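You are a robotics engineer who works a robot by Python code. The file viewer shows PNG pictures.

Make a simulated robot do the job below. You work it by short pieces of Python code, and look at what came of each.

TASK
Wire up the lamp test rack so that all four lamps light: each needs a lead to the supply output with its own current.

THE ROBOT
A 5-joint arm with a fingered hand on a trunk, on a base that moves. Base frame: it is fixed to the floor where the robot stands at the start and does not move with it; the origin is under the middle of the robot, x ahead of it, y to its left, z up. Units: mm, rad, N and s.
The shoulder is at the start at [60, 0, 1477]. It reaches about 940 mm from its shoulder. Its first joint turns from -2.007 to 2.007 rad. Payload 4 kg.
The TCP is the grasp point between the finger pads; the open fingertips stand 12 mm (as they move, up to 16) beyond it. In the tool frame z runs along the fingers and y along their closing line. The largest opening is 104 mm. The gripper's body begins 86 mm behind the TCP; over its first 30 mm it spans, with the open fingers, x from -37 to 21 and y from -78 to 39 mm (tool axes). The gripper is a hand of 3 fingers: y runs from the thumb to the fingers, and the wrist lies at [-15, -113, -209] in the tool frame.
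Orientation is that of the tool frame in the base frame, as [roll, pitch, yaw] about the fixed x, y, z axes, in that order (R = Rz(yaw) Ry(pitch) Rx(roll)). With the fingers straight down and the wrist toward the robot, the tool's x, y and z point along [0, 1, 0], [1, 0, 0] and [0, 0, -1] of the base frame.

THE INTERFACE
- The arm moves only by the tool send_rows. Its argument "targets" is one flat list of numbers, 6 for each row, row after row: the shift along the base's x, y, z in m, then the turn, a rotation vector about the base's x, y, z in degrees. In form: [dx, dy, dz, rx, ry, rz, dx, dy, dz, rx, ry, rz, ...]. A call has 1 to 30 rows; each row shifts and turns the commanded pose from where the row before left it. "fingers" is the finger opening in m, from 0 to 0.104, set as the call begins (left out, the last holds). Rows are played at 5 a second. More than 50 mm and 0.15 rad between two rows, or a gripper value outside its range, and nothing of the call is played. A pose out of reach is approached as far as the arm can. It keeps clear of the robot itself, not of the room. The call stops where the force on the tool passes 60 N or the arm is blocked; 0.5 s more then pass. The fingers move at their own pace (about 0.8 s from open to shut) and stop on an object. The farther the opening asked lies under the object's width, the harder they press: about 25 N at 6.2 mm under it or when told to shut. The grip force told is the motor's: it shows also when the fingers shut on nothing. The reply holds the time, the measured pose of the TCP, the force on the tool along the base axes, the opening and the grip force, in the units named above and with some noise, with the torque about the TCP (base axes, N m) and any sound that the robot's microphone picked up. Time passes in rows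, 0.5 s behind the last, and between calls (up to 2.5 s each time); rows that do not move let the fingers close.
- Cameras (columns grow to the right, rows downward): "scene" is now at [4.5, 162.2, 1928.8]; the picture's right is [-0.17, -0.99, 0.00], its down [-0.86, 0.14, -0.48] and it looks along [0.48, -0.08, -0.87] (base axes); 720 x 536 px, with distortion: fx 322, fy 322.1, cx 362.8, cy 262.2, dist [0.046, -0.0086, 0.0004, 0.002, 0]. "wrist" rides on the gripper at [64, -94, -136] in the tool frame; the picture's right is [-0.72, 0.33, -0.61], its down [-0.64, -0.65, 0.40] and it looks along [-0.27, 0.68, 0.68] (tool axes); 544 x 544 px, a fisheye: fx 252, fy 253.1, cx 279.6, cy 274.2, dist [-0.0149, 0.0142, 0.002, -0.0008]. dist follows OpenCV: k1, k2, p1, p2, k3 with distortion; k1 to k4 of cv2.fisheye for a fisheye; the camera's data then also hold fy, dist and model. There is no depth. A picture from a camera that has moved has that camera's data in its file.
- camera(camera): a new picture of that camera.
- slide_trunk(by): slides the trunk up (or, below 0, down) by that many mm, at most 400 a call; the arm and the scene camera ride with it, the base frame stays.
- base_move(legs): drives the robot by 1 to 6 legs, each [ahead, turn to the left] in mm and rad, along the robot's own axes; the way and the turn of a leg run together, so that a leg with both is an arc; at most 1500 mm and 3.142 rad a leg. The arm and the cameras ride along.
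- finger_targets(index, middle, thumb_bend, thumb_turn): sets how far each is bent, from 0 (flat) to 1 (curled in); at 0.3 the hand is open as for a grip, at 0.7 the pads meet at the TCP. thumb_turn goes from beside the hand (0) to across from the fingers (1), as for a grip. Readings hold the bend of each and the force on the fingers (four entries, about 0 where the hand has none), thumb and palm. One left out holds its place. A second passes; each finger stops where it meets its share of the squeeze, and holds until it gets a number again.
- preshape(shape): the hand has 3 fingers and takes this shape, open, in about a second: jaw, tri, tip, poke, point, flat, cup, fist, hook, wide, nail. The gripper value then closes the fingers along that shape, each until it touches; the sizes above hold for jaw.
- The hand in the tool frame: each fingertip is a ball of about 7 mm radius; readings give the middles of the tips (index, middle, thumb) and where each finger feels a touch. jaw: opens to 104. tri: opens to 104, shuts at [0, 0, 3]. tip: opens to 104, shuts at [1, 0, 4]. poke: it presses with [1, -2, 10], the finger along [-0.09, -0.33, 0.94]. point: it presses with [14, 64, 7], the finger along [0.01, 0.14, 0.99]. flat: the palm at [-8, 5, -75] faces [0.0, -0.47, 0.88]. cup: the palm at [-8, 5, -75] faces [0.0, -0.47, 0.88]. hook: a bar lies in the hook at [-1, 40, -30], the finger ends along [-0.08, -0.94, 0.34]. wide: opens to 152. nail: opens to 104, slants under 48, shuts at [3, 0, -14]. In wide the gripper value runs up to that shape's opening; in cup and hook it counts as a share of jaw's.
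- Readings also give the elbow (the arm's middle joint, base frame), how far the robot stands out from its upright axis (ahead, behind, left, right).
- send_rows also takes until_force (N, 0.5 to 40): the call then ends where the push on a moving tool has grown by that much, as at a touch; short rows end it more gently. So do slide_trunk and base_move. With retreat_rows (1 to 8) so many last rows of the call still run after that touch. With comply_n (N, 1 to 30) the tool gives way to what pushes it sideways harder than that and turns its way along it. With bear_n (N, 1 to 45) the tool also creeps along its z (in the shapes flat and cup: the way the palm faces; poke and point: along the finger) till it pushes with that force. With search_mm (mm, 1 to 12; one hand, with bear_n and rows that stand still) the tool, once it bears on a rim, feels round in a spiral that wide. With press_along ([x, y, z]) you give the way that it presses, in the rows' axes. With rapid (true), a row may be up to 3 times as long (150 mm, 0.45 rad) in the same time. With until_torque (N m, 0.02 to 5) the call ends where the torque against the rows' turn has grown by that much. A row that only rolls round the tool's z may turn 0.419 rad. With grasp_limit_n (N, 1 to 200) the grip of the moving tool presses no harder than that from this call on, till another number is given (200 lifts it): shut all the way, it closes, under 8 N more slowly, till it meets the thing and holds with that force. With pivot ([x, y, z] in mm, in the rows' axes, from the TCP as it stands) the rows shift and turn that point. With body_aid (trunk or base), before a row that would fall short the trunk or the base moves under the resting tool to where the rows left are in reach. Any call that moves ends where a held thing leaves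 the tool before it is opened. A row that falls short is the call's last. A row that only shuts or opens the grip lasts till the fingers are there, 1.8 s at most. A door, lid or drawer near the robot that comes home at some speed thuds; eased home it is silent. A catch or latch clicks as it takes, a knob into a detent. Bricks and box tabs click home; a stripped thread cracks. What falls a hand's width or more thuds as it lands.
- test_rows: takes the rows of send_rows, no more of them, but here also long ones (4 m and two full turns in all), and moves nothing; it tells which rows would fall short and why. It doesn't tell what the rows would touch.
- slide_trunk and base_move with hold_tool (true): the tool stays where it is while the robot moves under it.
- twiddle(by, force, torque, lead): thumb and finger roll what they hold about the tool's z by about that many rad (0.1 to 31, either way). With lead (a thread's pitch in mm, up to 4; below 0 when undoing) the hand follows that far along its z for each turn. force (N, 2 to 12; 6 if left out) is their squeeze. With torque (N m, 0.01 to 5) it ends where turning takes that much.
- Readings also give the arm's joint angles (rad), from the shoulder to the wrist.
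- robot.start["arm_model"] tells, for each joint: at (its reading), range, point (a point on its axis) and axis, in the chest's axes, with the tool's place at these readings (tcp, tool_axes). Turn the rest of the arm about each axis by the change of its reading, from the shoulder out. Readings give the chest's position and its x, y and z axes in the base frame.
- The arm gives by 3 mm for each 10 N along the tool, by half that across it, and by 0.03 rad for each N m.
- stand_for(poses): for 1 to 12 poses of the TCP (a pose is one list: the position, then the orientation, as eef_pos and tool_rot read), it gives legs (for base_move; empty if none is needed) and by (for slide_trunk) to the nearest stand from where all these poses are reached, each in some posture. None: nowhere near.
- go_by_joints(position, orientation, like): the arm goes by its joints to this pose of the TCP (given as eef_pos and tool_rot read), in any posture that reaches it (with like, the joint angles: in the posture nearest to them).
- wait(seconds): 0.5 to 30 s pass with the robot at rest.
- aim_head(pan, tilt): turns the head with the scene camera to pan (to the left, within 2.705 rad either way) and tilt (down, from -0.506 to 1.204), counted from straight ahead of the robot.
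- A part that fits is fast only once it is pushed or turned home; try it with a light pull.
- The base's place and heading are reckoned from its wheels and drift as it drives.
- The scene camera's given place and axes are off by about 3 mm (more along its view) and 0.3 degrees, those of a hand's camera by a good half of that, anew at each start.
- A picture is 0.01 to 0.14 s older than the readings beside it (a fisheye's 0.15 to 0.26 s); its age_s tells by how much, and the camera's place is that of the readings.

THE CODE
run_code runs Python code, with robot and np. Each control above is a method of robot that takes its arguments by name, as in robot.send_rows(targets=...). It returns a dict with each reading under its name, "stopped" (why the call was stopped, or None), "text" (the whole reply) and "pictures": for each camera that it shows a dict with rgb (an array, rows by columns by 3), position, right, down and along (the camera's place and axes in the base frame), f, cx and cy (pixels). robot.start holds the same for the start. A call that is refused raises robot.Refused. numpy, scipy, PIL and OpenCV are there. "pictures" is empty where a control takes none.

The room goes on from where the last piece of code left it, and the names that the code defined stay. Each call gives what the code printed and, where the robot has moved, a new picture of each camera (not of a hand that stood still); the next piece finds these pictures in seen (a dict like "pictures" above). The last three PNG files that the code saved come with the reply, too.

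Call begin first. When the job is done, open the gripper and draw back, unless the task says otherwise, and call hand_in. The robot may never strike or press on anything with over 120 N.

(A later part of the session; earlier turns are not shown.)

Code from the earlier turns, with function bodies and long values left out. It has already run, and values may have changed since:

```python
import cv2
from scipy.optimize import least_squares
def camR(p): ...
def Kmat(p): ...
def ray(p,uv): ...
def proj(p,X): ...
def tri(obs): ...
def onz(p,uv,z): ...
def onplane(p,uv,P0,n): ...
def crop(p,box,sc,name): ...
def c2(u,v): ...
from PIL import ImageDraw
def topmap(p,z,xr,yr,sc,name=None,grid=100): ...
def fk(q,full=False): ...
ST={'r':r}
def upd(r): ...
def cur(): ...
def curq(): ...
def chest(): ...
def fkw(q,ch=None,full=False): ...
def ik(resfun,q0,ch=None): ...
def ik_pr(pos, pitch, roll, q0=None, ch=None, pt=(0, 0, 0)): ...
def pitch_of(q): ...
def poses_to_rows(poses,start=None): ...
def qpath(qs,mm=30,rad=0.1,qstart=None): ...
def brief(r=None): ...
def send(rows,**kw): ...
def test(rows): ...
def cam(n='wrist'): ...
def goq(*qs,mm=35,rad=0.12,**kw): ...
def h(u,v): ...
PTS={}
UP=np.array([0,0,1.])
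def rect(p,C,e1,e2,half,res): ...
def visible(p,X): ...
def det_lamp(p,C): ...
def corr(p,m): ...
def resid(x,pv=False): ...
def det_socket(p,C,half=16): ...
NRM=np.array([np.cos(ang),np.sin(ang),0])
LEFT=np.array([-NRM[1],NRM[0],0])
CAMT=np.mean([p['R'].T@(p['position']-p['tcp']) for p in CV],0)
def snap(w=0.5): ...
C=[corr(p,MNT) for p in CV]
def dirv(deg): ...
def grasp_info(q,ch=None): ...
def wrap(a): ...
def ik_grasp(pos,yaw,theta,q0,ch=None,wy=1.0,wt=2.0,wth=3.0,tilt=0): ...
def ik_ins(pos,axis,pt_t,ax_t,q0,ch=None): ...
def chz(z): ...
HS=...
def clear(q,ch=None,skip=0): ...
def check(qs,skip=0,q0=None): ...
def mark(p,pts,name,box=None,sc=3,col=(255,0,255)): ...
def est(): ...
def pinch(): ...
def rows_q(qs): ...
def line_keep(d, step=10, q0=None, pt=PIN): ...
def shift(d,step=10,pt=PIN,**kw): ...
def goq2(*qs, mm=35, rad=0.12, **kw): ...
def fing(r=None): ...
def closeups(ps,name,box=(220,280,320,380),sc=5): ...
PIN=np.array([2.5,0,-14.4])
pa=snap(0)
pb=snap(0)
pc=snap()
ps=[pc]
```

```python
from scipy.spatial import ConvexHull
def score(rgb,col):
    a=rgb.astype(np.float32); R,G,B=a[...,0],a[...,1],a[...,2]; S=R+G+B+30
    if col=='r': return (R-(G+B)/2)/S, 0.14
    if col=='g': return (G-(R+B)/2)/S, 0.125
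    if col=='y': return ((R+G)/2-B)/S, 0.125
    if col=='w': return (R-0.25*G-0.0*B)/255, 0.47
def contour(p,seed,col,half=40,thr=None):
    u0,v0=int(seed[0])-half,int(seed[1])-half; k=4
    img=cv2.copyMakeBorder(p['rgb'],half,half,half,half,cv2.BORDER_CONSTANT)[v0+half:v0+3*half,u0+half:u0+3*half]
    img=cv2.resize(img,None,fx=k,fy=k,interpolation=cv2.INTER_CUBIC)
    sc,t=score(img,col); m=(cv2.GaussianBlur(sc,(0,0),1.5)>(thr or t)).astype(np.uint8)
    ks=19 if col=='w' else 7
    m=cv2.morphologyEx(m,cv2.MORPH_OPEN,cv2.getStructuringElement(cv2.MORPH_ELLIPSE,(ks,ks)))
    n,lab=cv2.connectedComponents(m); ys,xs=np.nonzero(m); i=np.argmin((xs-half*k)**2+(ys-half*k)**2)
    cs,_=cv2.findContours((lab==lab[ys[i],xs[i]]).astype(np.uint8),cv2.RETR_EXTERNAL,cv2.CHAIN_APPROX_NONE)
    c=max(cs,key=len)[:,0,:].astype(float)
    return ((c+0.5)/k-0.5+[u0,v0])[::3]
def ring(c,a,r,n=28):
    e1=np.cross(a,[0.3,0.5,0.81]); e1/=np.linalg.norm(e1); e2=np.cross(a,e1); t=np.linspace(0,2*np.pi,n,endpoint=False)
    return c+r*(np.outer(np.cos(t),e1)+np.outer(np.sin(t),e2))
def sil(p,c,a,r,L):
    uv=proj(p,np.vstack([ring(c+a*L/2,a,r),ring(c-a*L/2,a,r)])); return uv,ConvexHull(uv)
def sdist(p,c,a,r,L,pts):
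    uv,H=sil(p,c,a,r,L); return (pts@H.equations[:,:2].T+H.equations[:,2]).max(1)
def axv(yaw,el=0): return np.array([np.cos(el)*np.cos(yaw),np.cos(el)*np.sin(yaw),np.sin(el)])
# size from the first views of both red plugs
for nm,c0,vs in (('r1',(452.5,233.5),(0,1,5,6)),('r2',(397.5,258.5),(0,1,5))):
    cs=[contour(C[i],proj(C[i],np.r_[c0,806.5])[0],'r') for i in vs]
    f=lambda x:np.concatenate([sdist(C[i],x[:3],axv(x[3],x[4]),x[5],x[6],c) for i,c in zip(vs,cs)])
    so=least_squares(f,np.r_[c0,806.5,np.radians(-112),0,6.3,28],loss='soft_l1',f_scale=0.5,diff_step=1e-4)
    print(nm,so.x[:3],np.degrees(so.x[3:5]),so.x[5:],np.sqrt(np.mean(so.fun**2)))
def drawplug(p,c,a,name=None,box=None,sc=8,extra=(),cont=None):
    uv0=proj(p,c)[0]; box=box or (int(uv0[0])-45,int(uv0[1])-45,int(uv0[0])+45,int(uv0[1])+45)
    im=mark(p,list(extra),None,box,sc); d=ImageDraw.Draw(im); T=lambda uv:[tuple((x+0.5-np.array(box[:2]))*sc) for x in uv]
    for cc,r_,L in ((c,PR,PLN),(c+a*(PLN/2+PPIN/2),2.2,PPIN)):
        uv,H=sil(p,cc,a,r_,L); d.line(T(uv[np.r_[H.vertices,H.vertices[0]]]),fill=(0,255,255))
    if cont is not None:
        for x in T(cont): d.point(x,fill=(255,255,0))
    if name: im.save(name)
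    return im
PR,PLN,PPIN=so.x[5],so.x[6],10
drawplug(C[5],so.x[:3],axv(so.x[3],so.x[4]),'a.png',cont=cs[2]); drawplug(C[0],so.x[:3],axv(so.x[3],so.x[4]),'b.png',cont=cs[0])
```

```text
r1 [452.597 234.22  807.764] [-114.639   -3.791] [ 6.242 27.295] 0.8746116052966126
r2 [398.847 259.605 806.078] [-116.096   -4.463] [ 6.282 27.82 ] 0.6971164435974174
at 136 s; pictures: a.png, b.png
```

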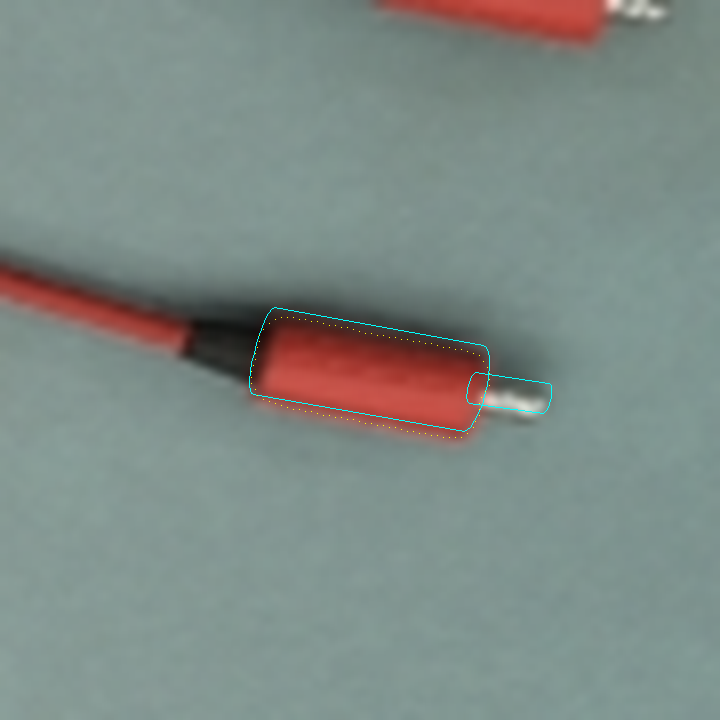

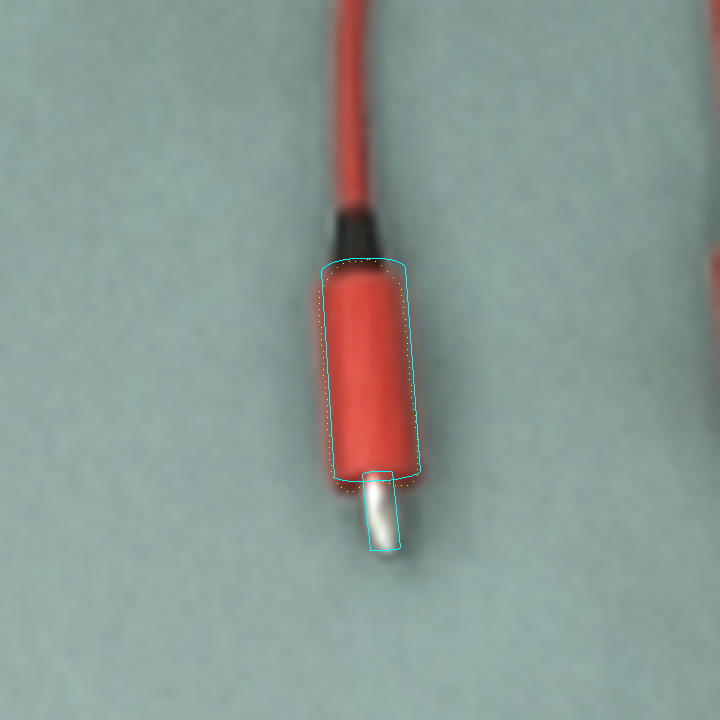

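```python
PR,PLN,PPIN=6.2,28.0,10.0
def fit_table(p,c0,yaw,col,occl=True,z=806.3,thr=None,seed=None):
    cont=contour(p,proj(p,np.r_[c0,z])[0] if seed is None else seed,col,thr=thr)
    f=lambda x:sdist(p,np.r_[x[:2],z],axv(x[2]),PR,PLN,cont)
    x=np.r_[c0,np.radians(yaw)]
    for fs in (2,0.5,0.3): x=least_squares(f,x,loss='cauchy',f_scale=fs,diff_step=1e-4,x_scale=[1,1,.05]).x
    return np.r_[x[:2],z],np.degrees(x[2]),cont
def tax(th,ps): return np.array([np.cos(ps)*np.cos(th),np.sin(ps),np.cos(ps)*np.sin(th)])
def fit_hand(p,col,th0,mid=(3,-1.4,-12.4),sth=4,smid=1.0,thr=None,x0=None):
    mid=np.array(mid,float); W=lambda c:p['tcp']+p['R']@c
    cont=contour(p,proj(p,W(mid))[0],col,thr=thr)
    def f(x):
        a=tax(x[3],x[4]); d=mid-x[:3]; d=d-a*(d@a)
        ray_=(mid-CAMT)/np.linalg.norm(mid-CAMT)
        e=sdist(p,W(x[:3]),p['R']@a,PR,PLN,cont)
        return np.r_[np.sign(e)*np.sqrt(np.log1p((e/fs)**2))*0.25,(d@ray_)/smid,(np.degrees(x[3])-th0)/sth]
    x=np.r_[mid,np.radians(th0),0] if x0 is None else x0
    for fs in (2,0.6,0.35): x=least_squares(f,x,x_scale=[1,1,1,.05,.05],diff_step=None).x
    return x[:3],tax(x[3],x[4]),np.degrees(x[3:]),cont
c,yw,cont=fit_table(pb,(451,233),-98,'r'); a=axv(np.radians(yw)); ct=pb['R'].T@(c-pb['tcp']); at=pb['R'].T@a
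print(c,yw,'tool',ct,at,np.degrees([np.arctan2(at[2],at[0]),np.arcsin(at[1])])); drawplug(pb,c,a,'a.png',cont=cont)
p=snap(); fing()
ct,at,an,cont=fit_hand(p,'r',40); print(ct,at,an,'tip',ct+at*24); drawplug(p,p['tcp']+p['R']@ct,p['R']@at,'b.png',cont=cont)
```

```text
[454.715 229.766 806.3  ] -98.38933734606601 tool [  5.043  -1.163 -12.1  ] [0.769 0.052 0.637] [39.667  3.002]
  tips [3.8, 9.9, -13.9] [2.9, -12.9, -15.3] touch [[3.5, 4.9, -10.7], None, [1.8, -8.1, -15.0]] ff [8.8, 0.0, 0.0, 0.0, 8.9, 0.0] open 6.9 grip 10.7
[  3.841  -1.267 -11.06 ] [ 0.804 -0.015  0.595] [36.504 -0.843] tip [23.13  -1.62   3.216]
at 137 s; pictures: scene, wrist, a.png, b.png
```

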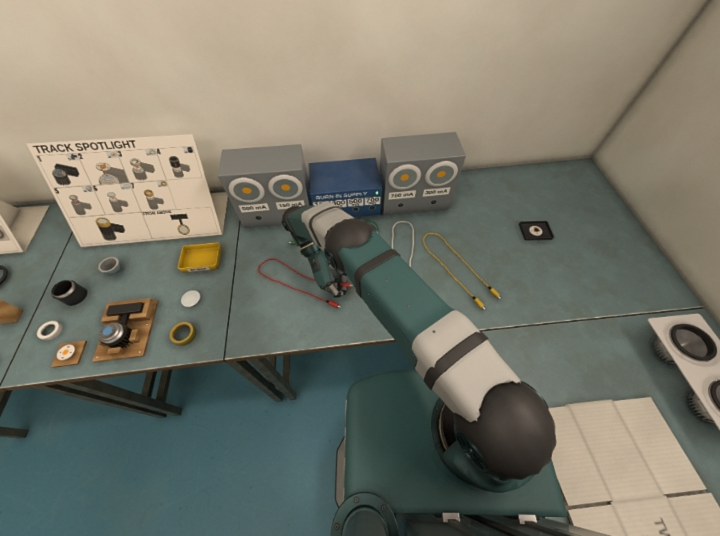

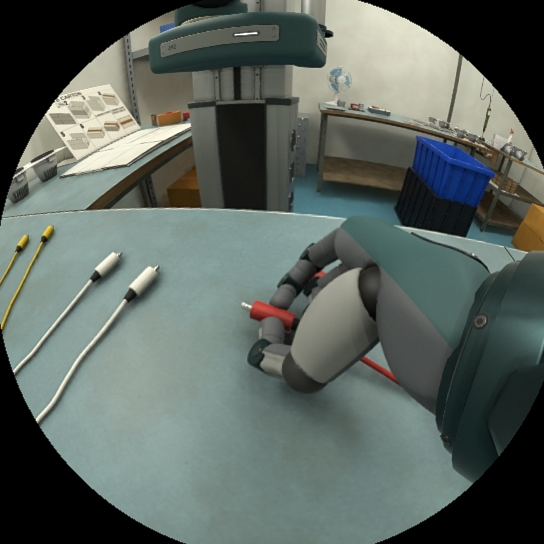

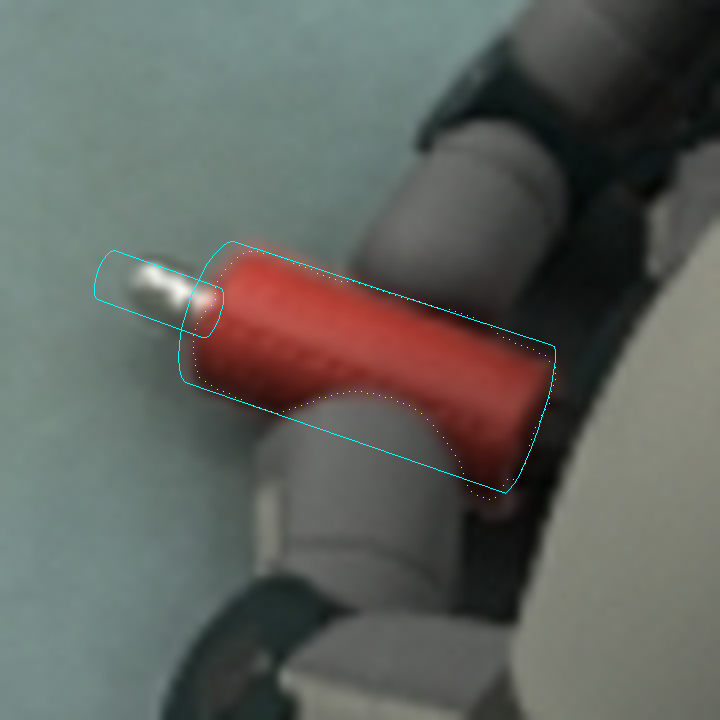

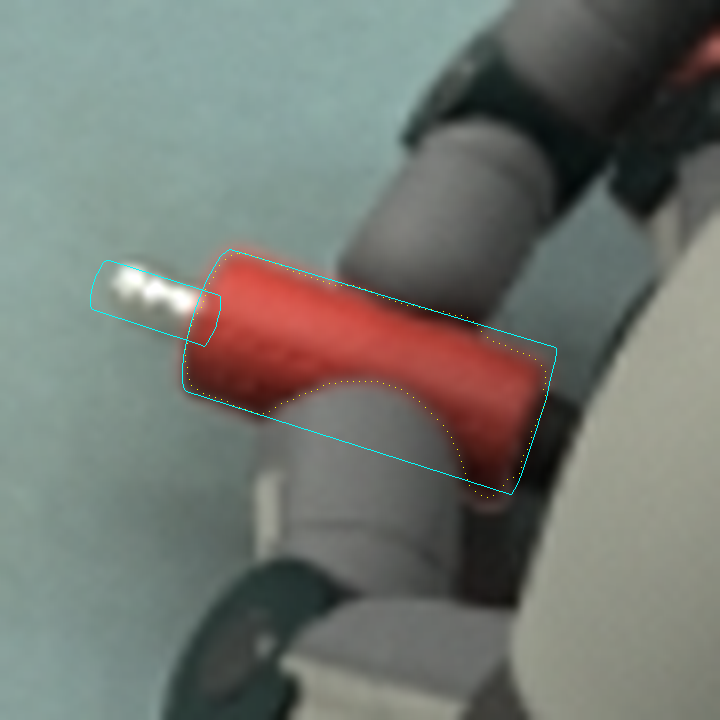

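```python
PR,PLN,PPIN=6.1,26.6,9.2
HS[0]=(3,15,-14,8); HS[1]=(3,-15,-14,9); HS[2]=(2,32,-22,9); HS[5]=(2,-38,-14,11); HS[6]=(0,-50,-48,14)
q1=line_keep([0,0,90],100)[-1]
q2,e=ik_pr(np.array([490,290,950.]),-0.2,-1.3,q1,pt=PIN)
q3,e=ik_pr(np.array([520,340,960.]),0.1,0.2,q2,pt=PIN)
print(q1,q2,q3); check([q1,q2,q3])
r=goq2(q1,q2,q3,mm=20,rad=0.1); brief(); fing()
p=snap(); ct,at,an,cont=fit_hand(p,'r',38); print(ct,at,an,'tip',ct+at*22.5); drawplug(p,p['tcp']+p['R']@ct,p['R']@at,'b.png',cont=cont)
sc_=cam('scene'); crop(sc_,(200,130,480,340),5,'a.png')
```

```text
[-0.604  1.255  1.019  1.785 -2.206] [-0.633  0.897  1.365  1.08  -1.3  ] [-0.596  0.823  1.441  0.778  0.2  ]
clear bench 9 (5) rack 57 (15)
t 144.3 pos [515.4, 335.3, 947.3] q [-0.597  0.829  1.428  0.789  0.206] F [0.9, -0.1, -0.1] open 6.2 grip 11.4  
  tips [3.8, 9.9, -13.9] [3.5, -12.4, -14.8] touch [[4.2, 5.5, -12.7], None, [3.2, -7.3, -12.8]] ff [9.6, 0.0, 0.0, 0.1, 9.1, 0.1] open 6.2 grip 11.4
[  4.449  -2.315 -10.497] [0.771 0.111 0.627] [39.085  6.397] tip [21.805  0.192  3.6  ]
at 145 s; pictures: scene, wrist, b.png, a.png
```

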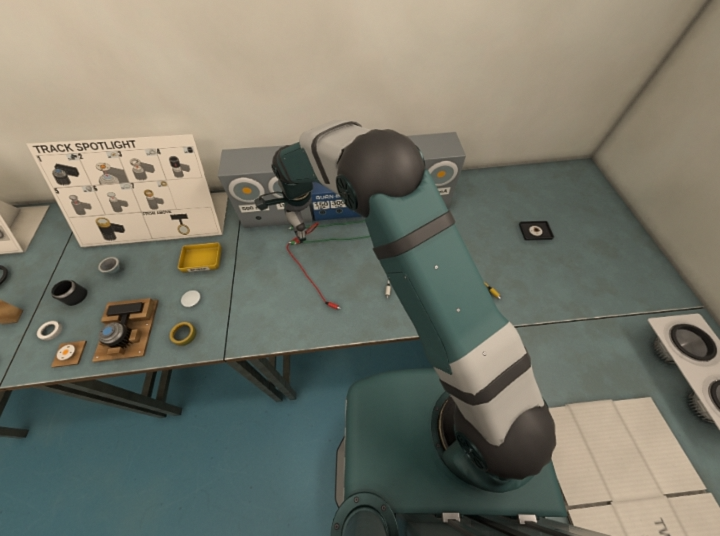

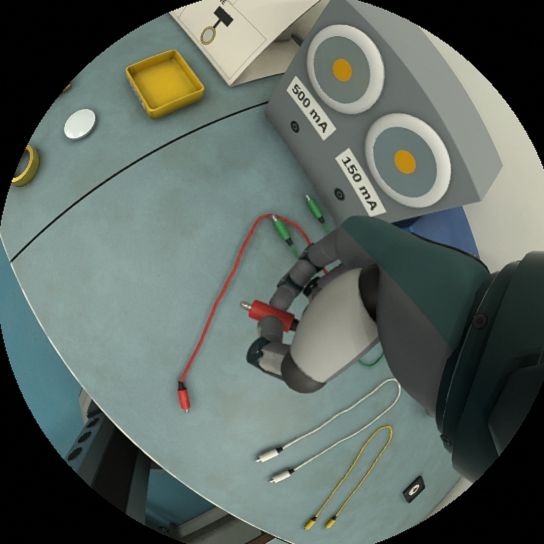

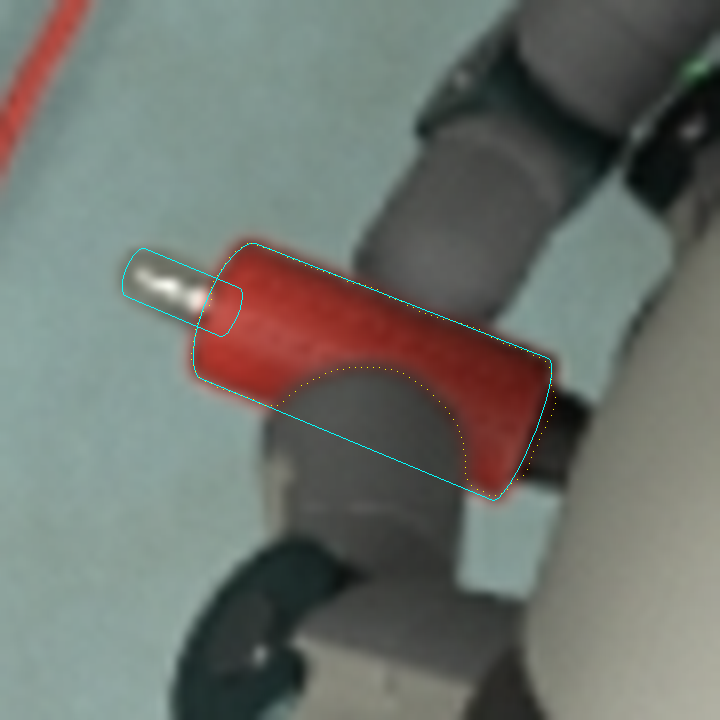

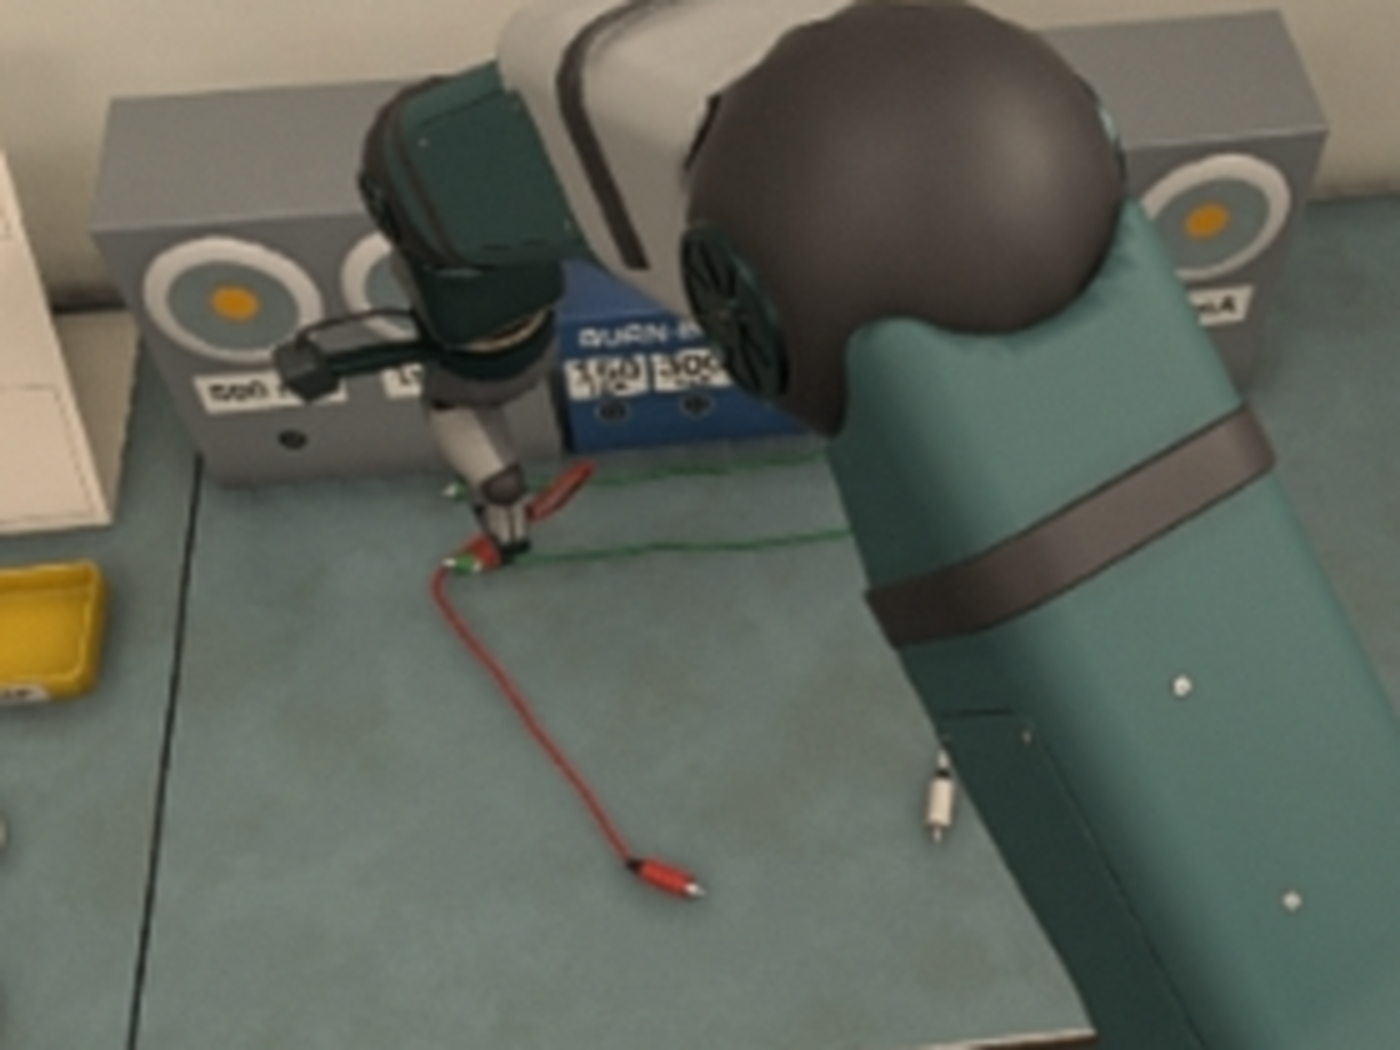

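```python
TIPL=PLN/2+PPIN
def ins_q(k,back,ct,at,q0=None,off=(0,0,0)):
    q,e=ik_ins(PTS[k]-NRM*back+np.array(off,float),NRM,ct+at*TIPL,at,curq() if q0 is None else q0); 
    if e>0.5: print('IK err',e)
    return q
at0=tax(np.radians(39),np.radians(3))
q4,e=ik_pr(np.array([560,420,950.]),0.35,1.7,curq(),pt=PIN)
q5=ins_q('L500',60,ct,at0,np.array([-0.69,1.3,1.1,0.2,2.68]),off=(0,0,25))
q6=ins_q('L500',-9,ct,at0,q5)
print(q4,q5,q6); check([q4,q5]); print(clear(q6),clear(q6,skip=3))
r=goq2(q4,q5,mm=20,rad=0.1); brief(); fing()
p=snap(); ct,at,an,cont=fit_hand(p,'r',38); print(ct,at,an,'tip',ct+at*TIPL); drawplug(p,p['tcp']+p['R']@ct,p['R']@at,'b.png',cont=cont)
sc_=cam('scene'); crop(sc_,(200,130,480,340),5,'a.png')
```

```text
[-0.661  0.842  1.514  0.436  1.7  ] [-0.755  1.143  1.394 -0.12   2.758] [-0.7    1.346  1.001  0.102  2.686]
clear bench 32 (2) rack 55 (5)
((np.float64(7.644289794209726), '2'), (np.float64(1.5366231297107333), '0')) ((np.float64(12.220484183451731), '3'), (np.float64(2.086509720512936), '5'))
t 150.5 pos [600.4, 509.1, 865.6] q [-0.756  1.141  1.395 -0.12   2.756] F [0.5, 0.1, 0.3] open 5.9 grip 11.5  
  tips [3.8, 9.9, -13.9] [5.0, -12.5, -14.8] touch [[3.9, 4.6, -11.7], None, [4.6, -8.3, -12.1]] ff [9.5, 0.1, 0.0, 0.1, 9.1, 0.1] open 5.9 grip 11.5
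[  4.925  -2.259 -10.119] [0.772 0.137 0.621] [38.806  7.862] tip [22.294  0.819  3.849]
at 151 s; pictures: scene, wrist, b.png, a.png
```

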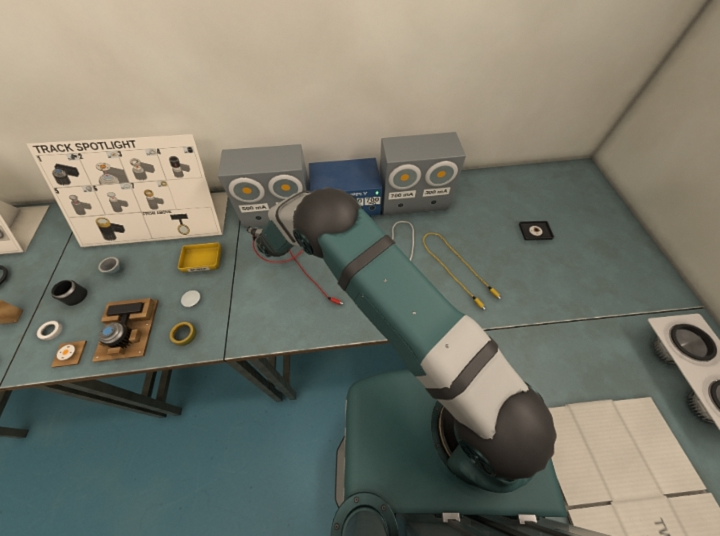

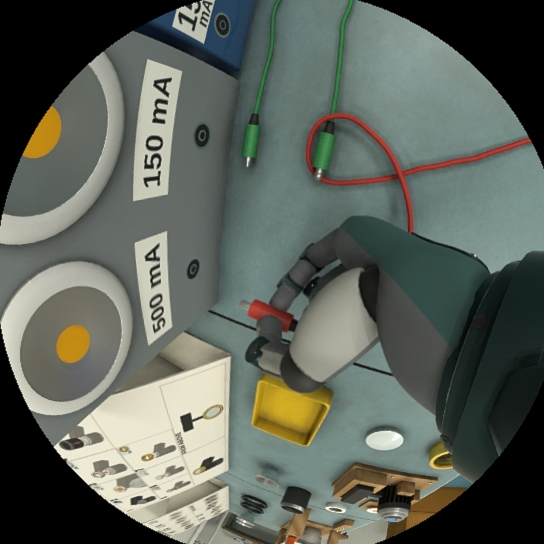

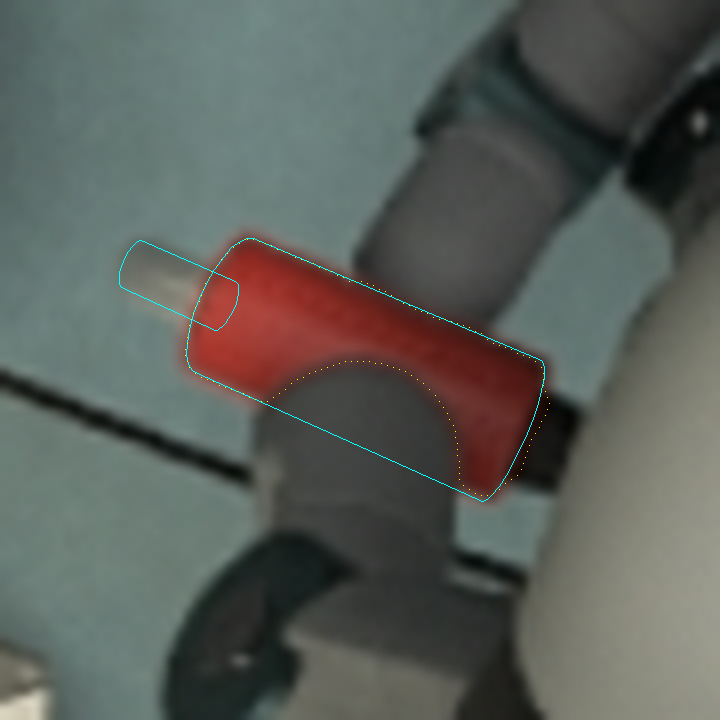

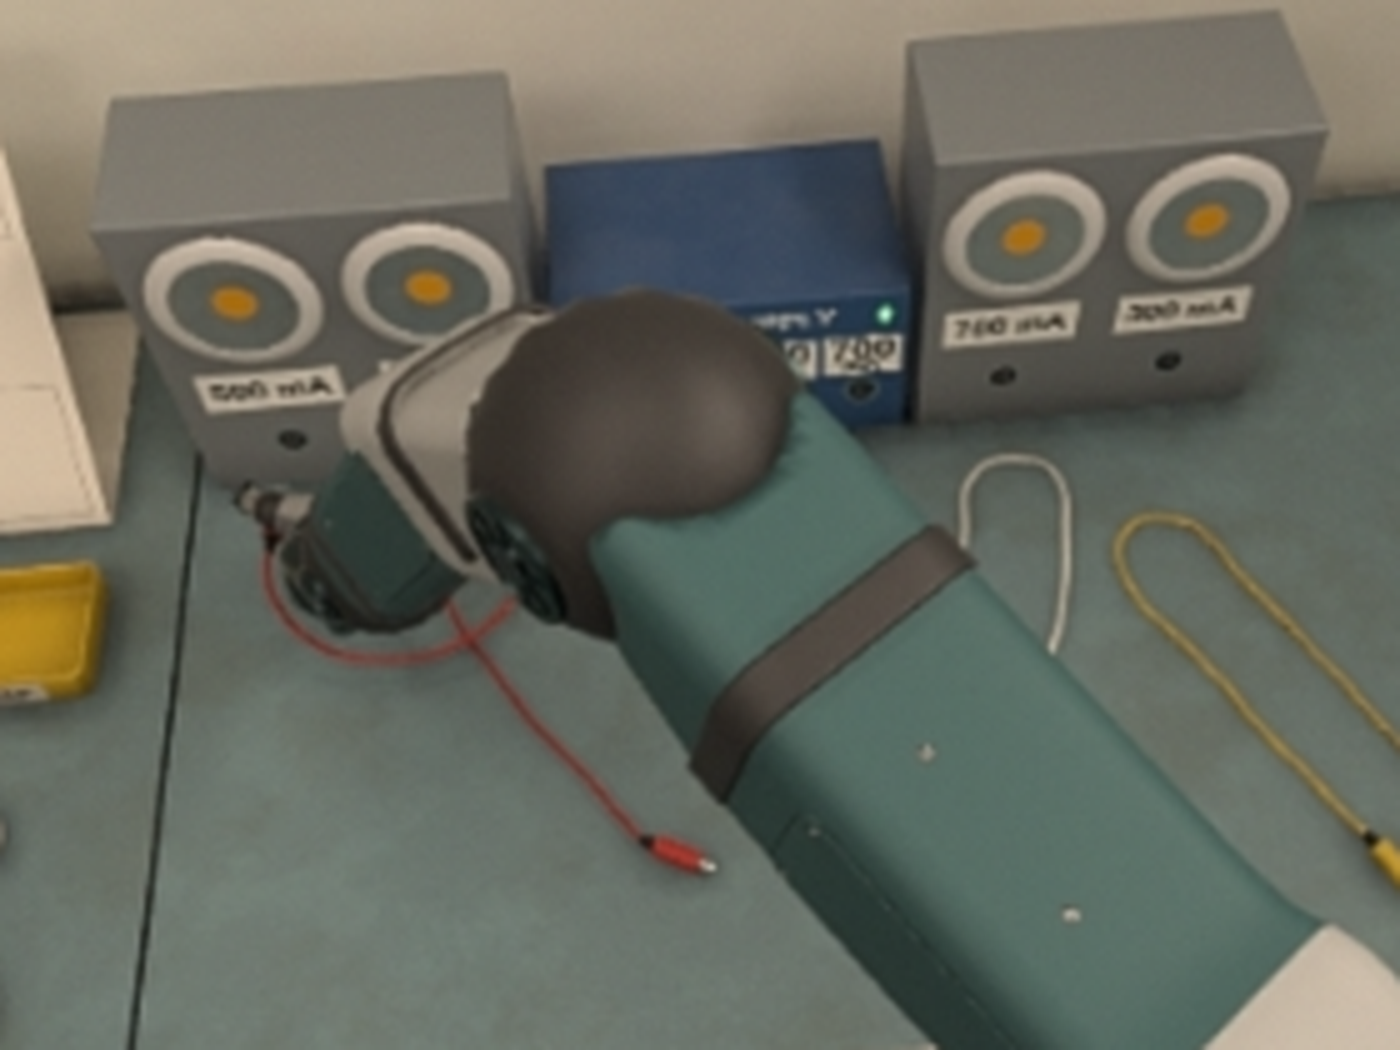

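```python
BF=np.array([NRM,LEFT,UP])
H={'th':38,'mid':np.array([4,-1.6,-12.])}
def measure(k,col,name='a.png',w=0.5,thr=None):
    p=snap(w); ct,at,an,cont=fit_hand(p,col,H['th'],mid=H['mid'],thr=thr)
    c=p['tcp']+p['R']@ct; a=p['R']@at; tip=c+a*TIPL
    uv,sc,X=det_socket(p,PTS[k],6)
    H.update(ct=ct,at=at,p=p,tip=tip,sock=X,a=a)
    print('hand',ct,an,'| tip-socket(N,L,U)',BF@(tip-X),'| sockdet',BF@(X-PTS[k]),round(float(sc),2),'| axis L,U deg',np.degrees(np.arcsin(BF@a))[1:])
    u,v=proj(p,c+a*14)[0]
    if name: drawplug(p,c,a,name,box=(int(u)-55,int(v)-45,int(u)+55,int(v)+45),sc=9,extra=[X],cont=cont)
    return p
def gotip(target,axis=None,mm=6,**kw):
    # move so the measured tip goes to target (relative move on the arm model)
    q0=curq(); p,R=fkw(q0); tt=H['ct']+H['at']*TIPL
    d=np.array(target)-H['tip']; ax=R@H['at']+((NRM if axis is None else axis)-H['a']); ax/=np.linalg.norm(ax)
    q,e=ik_ins(p+R@tt+d,ax,tt,H['at'],q0)
    if e>0.5: print('IK err',e)
    print('clear',[(round(a),b) for a,b in clear(q,skip=2)])
    return goq2(q,mm=mm,rad=0.05,**kw)
measure('L500','r',None); r=gotip(H['sock']-NRM*12,mm=10); brief(); fing()
p=measure('L500','r')
```

```text
hand [  5.022  -2.507 -10.458] [39.167  8.278] | tip-socket(N,L,U) [-60.313  -1.883  23.609] | sockdet [-0.    2.5   0.25] 0.96 | axis L,U deg [-1.393 -4.948]
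clear [(6, '2'), (24, '2')]
t 153.3 pos [650.3, 515.3, 840.3] q [-0.714  1.309  1.148 -0.099  2.669] F [-0.4, 0.0, 0.2] open 5.9 grip 11.3  
  tips [3.8, 9.9, -13.9] [5.0, -12.5, -14.8] touch [[4.1, 4.5, -11.8], None, [3.5, -6.9, -11.8]] ff [9.6, 0.0, 0.0, 0.0, 9.2, 0.1] open 5.9 grip 11.3
hand [  5.133  -2.623 -10.481] [38.455  7.905] | tip-socket(N,L,U) [-9.123  0.068 -1.293] | sockdet [-0.    0.75  1.  ] 0.96 | axis L,U deg [-0.744  0.534]
at 154 s; pictures: scene, wrist, a.png
```

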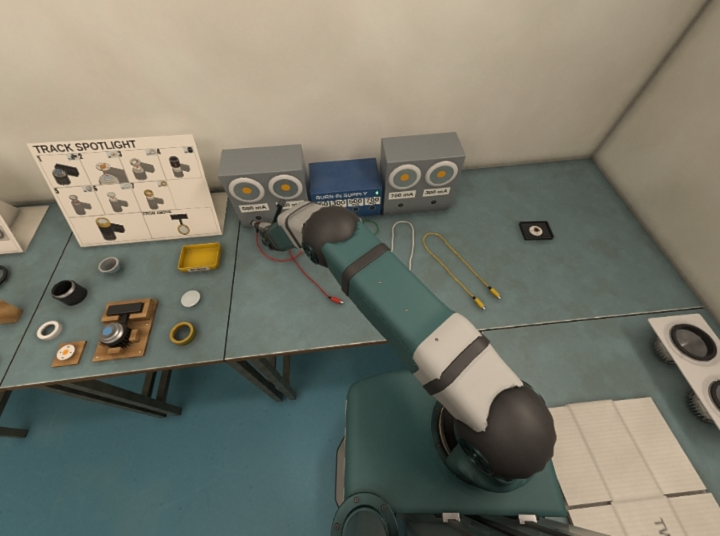

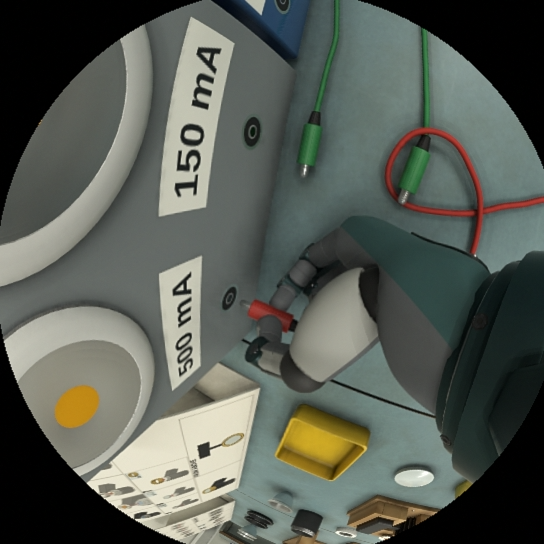

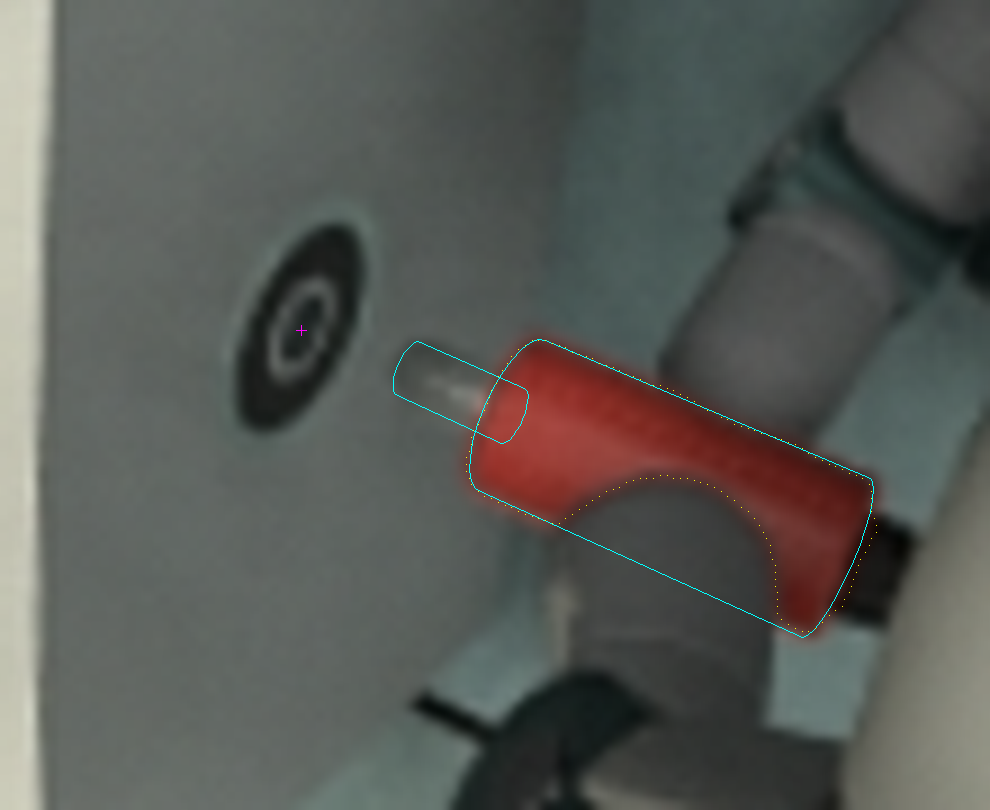

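```python
def tiprows(d,step=1.0):
    q=curq(); p,R=fkw(q); tt=H['ct']+H['at']*TIPL; P0=p+R@tt; ax=R@H['at']; d=BF.T@np.array(d,float)
    n=max(1,int(np.ceil(np.linalg.norm(d)/step))); qs=[]
    for i in range(1,n+1):
        q,e=ik_ins(P0+d*i/n,ax,tt,H['at'],q); qs.append(q)
    return rows_q(qs)
def tipnow():
    p,R=est(); return p+R@(H['ct']+H['at']*TIPL)
def tipmove(d,step=1.0,k=None,**kw):
    r=send(tiprows(d,step),**kw)
    F=np.array(r.get('mean force',r['contact_force']))
    print('moved; F(N,L,U)',BF@F,'tip',BF@(tipnow()-PTS[k or H['k']]),'open',r['opening'],'grip',r['finger_force'],r['stopped'] or '',[l for l in r['text'].split('\n') if 'sound' in l or 'click' in l or 'heard' in l])
    return r
H['k']='L500'
r=tipmove([3,0,1],3)
r=tipmove([14,0,0],1,until_force=2.0); fing()
p=measure('L500','r'); print(ST['r']['text'])
```

```text
moved; F(N,L,U) [0.62  0.127 0.3  ] tip [-7.119  1.015  1.672] open 5.9 grip 11.2  []
moved; F(N,L,U) [ 0.484 -0.159  0.5  ] tip [ 1.763 -0.007 -0.149] open 5.3 grip 14.8 stopped in row 11: the force on the tool changed by as much as was asked; the commanded pose now lies on the row's line, as far along as the tool got []
  tips [3.7, 9.6, -13.1] [5.0, -12.5, -14.8] touch [[4.2, 5.0, -11.1], None, [3.2, -7.7, -11.1]] ff [12.3, 0.0, 0.1, 0.0, 12.4, 0.1] open 5.3 grip 14.8
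hand [  4.49   -2.951 -10.547] [39.495  6.897] | tip-socket(N,L,U) [ 2.257  1.272 -1.771] | sockdet [0.   2.   2.75] 0.88 | axis L,U deg [0.527 0.95 ]
time_s: 157.8
eef_pos: [661.4, 516.1, 839.4]
tool_rot: [-1.779, -0.334, -0.507]
contact_force: [-0.5, 0.8, -0.2]
mean force: [0.17, -0.11, -0.11]
torque: [0.01, 0.02, 0.01]
opening: 5.6
finger_force: 10.6
shape: nail
bend: [0.75, 1.0, 0.5, 1.0]
finger forces: [10.6, 0.1, 0.0, 0.0, 9.5, 0.0]
fingertips: [[3.7, 9.6, -13.1], [-9.1, -1.6, -59.1], [4.5, -12.1, -14.7]]
touch: [[2.9, 5.0, -11.2], -, [3.0, -6.9, -11.3]]
joint angles: [-0.705, 1.332, 0.0, 1.091, 0.0, -0.059, 2.656]
elbow: [316.4, 222.9, 1222.0]
trunk travel left (down, up): [-692.0, 298.0]
robot x, y, heading: [0.5, 1.4, 0.0]
stands out: [671.0, 286.0, 526.0, 326.0]
chest position: [0.4, 0.9, 1179.4]
chest axes: [[1.0, -0.0001, -0.0001], [0.0001, 1.0, -0.0002], [0.0001, 0.0002, 1.0]]
head pan, tilt: [0.0, 1.0]
at 158 s; pictures: scene, wrist, a.png
```

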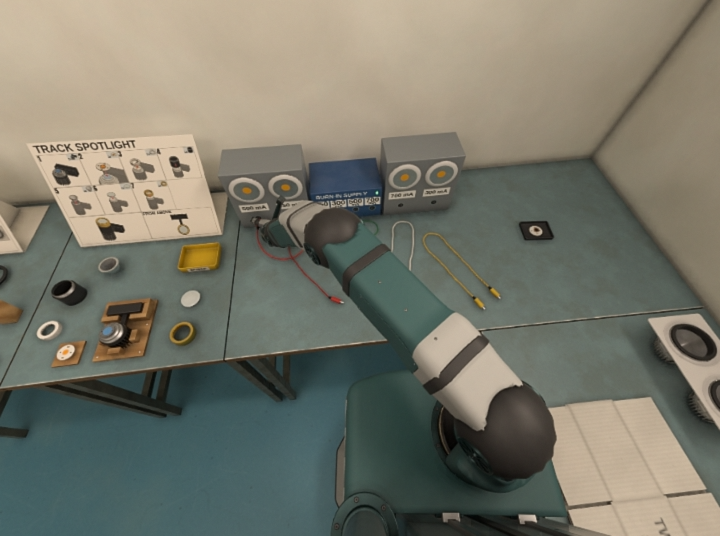

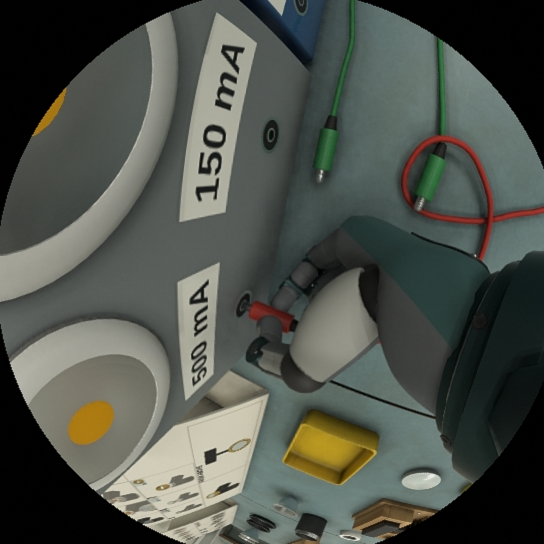

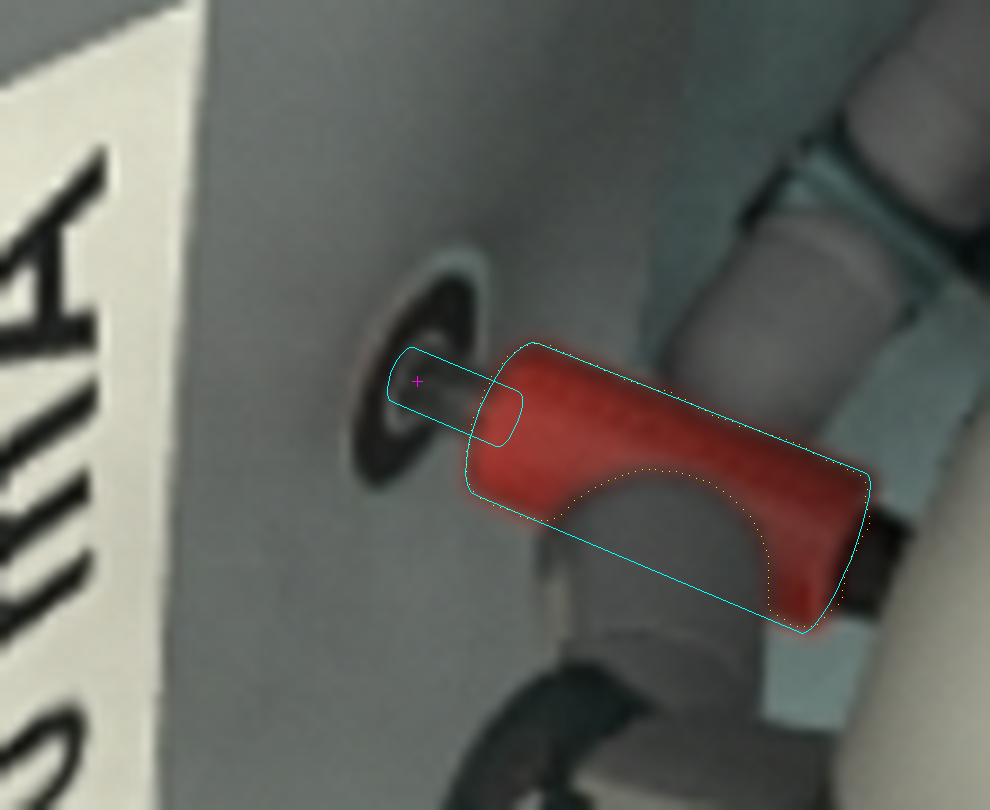

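```python
r=tipmove([8,0,0],0.8,until_force=6.0); fing(); print(r['text'].split('\n')[-1])
p=measure('L500','r')
```

```text
moved; F(N,L,U) [ 2.172 -0.362  2.2  ] tip [ 3.89   0.779 -0.532] open 5.0 grip 25.0 stopped in row 6: the force on the tool changed by as much as was asked; the commanded pose now lies on the row's line, as far along as the tool got []
  tips [3.8, 8.9, -13.5] [3.5, -11.6, -14.8] touch [[3.1, 5.3, -7.8], None, [1.5, -7.5, -9.6]] ff [21.1, 0.1, 0.0, 0.0, 22.9, 0.0] open 5.0 grip 25.0
stopped in row 6: the force on the tool changed by as much as was asked; the commanded pose now lies on the row's line, as far along as the tool got
hand [  3.214  -3.383 -11.424] [39.685  5.323] | tip-socket(N,L,U) [ 2.709  0.532 -0.905] | sockdet [0.   2.   1.25] 0.85 | axis L,U deg [1.197 2.132]
at 160 s; pictures: scene, wrist, a.png
```

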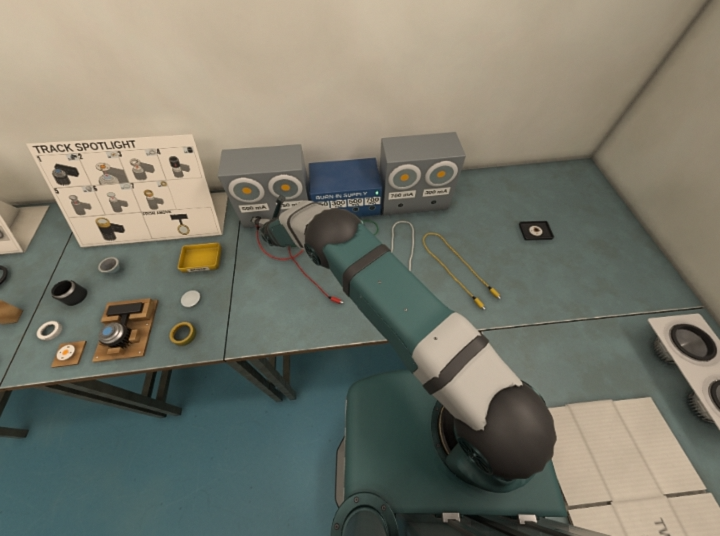

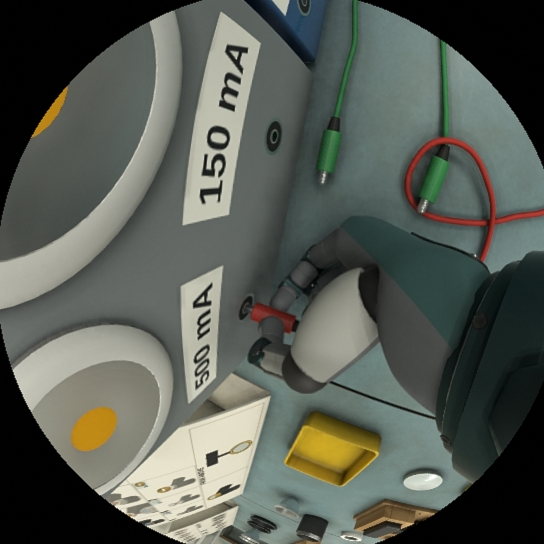

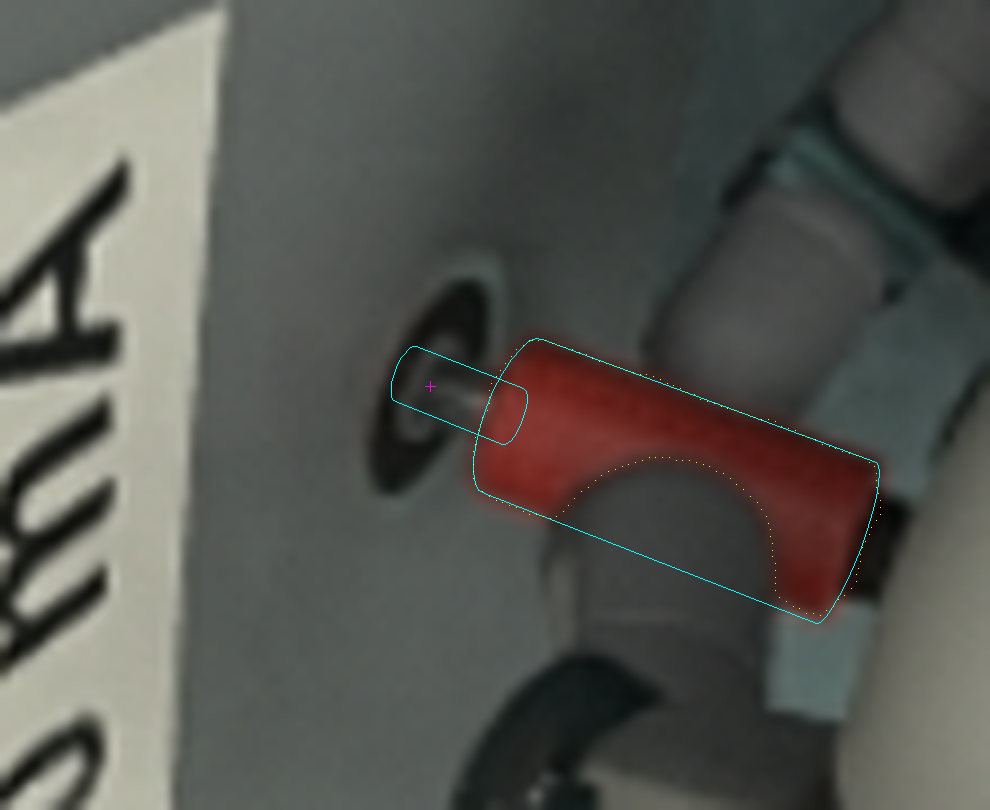

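```python
print(BF@np.array(ST['r']['mean force']))
r=tipmove([0,0,0.8],1); fing()
r=tipmove([9,0,0],0.75,until_force=12.0); fing(); print(r['text'].split('\n')[-1])
p=measure('L500','r'); print(BF@np.array(ST['r']['mean force']))
```

```text
[ 1.822 -0.511  2.1  ]
moved; F(N,L,U) [ 0.298 -0.036  0.6  ] tip [1.547 2.298 1.483] open 5.1 grip 11.0  []
  tips [3.1, 8.2, -13.0] [3.5, -11.6, -14.8] touch [[2.9, 4.5, -7.6], None, [0.8, -7.2, -8.1]] ff [17.1, 0.0, 0.0, 0.0, 17.2, 0.0] open 5.1 grip 11.0
moved; F(N,L,U) [-8.67  -0.066 -1.2  ] tip [5.066 1.476 0.953] open 5.4 grip 24.6  []
  tips [3.1, 8.2, -13.0] [3.7, -12.1, -15.2] touch [[2.0, 4.7, -9.3], None, [2.2, -8.2, -8.5]] ff [22.1, 0.1, 0.1, 0.1, 21.6, 0.0] open 5.4 grip 24.6
head pan, tilt: [0.0, 1.0]
hand [  1.565  -4.232 -12.192] [39.588  7.879] | tip-socket(N,L,U) [ 3.738 -0.435  0.478] | sockdet [-0.    3.25 -0.25] 0.82 | axis L,U deg [ 0.3  -0.11]
[-9.255  0.347 -1.33 ]
at 164 s; pictures: scene, wrist, a.png
```

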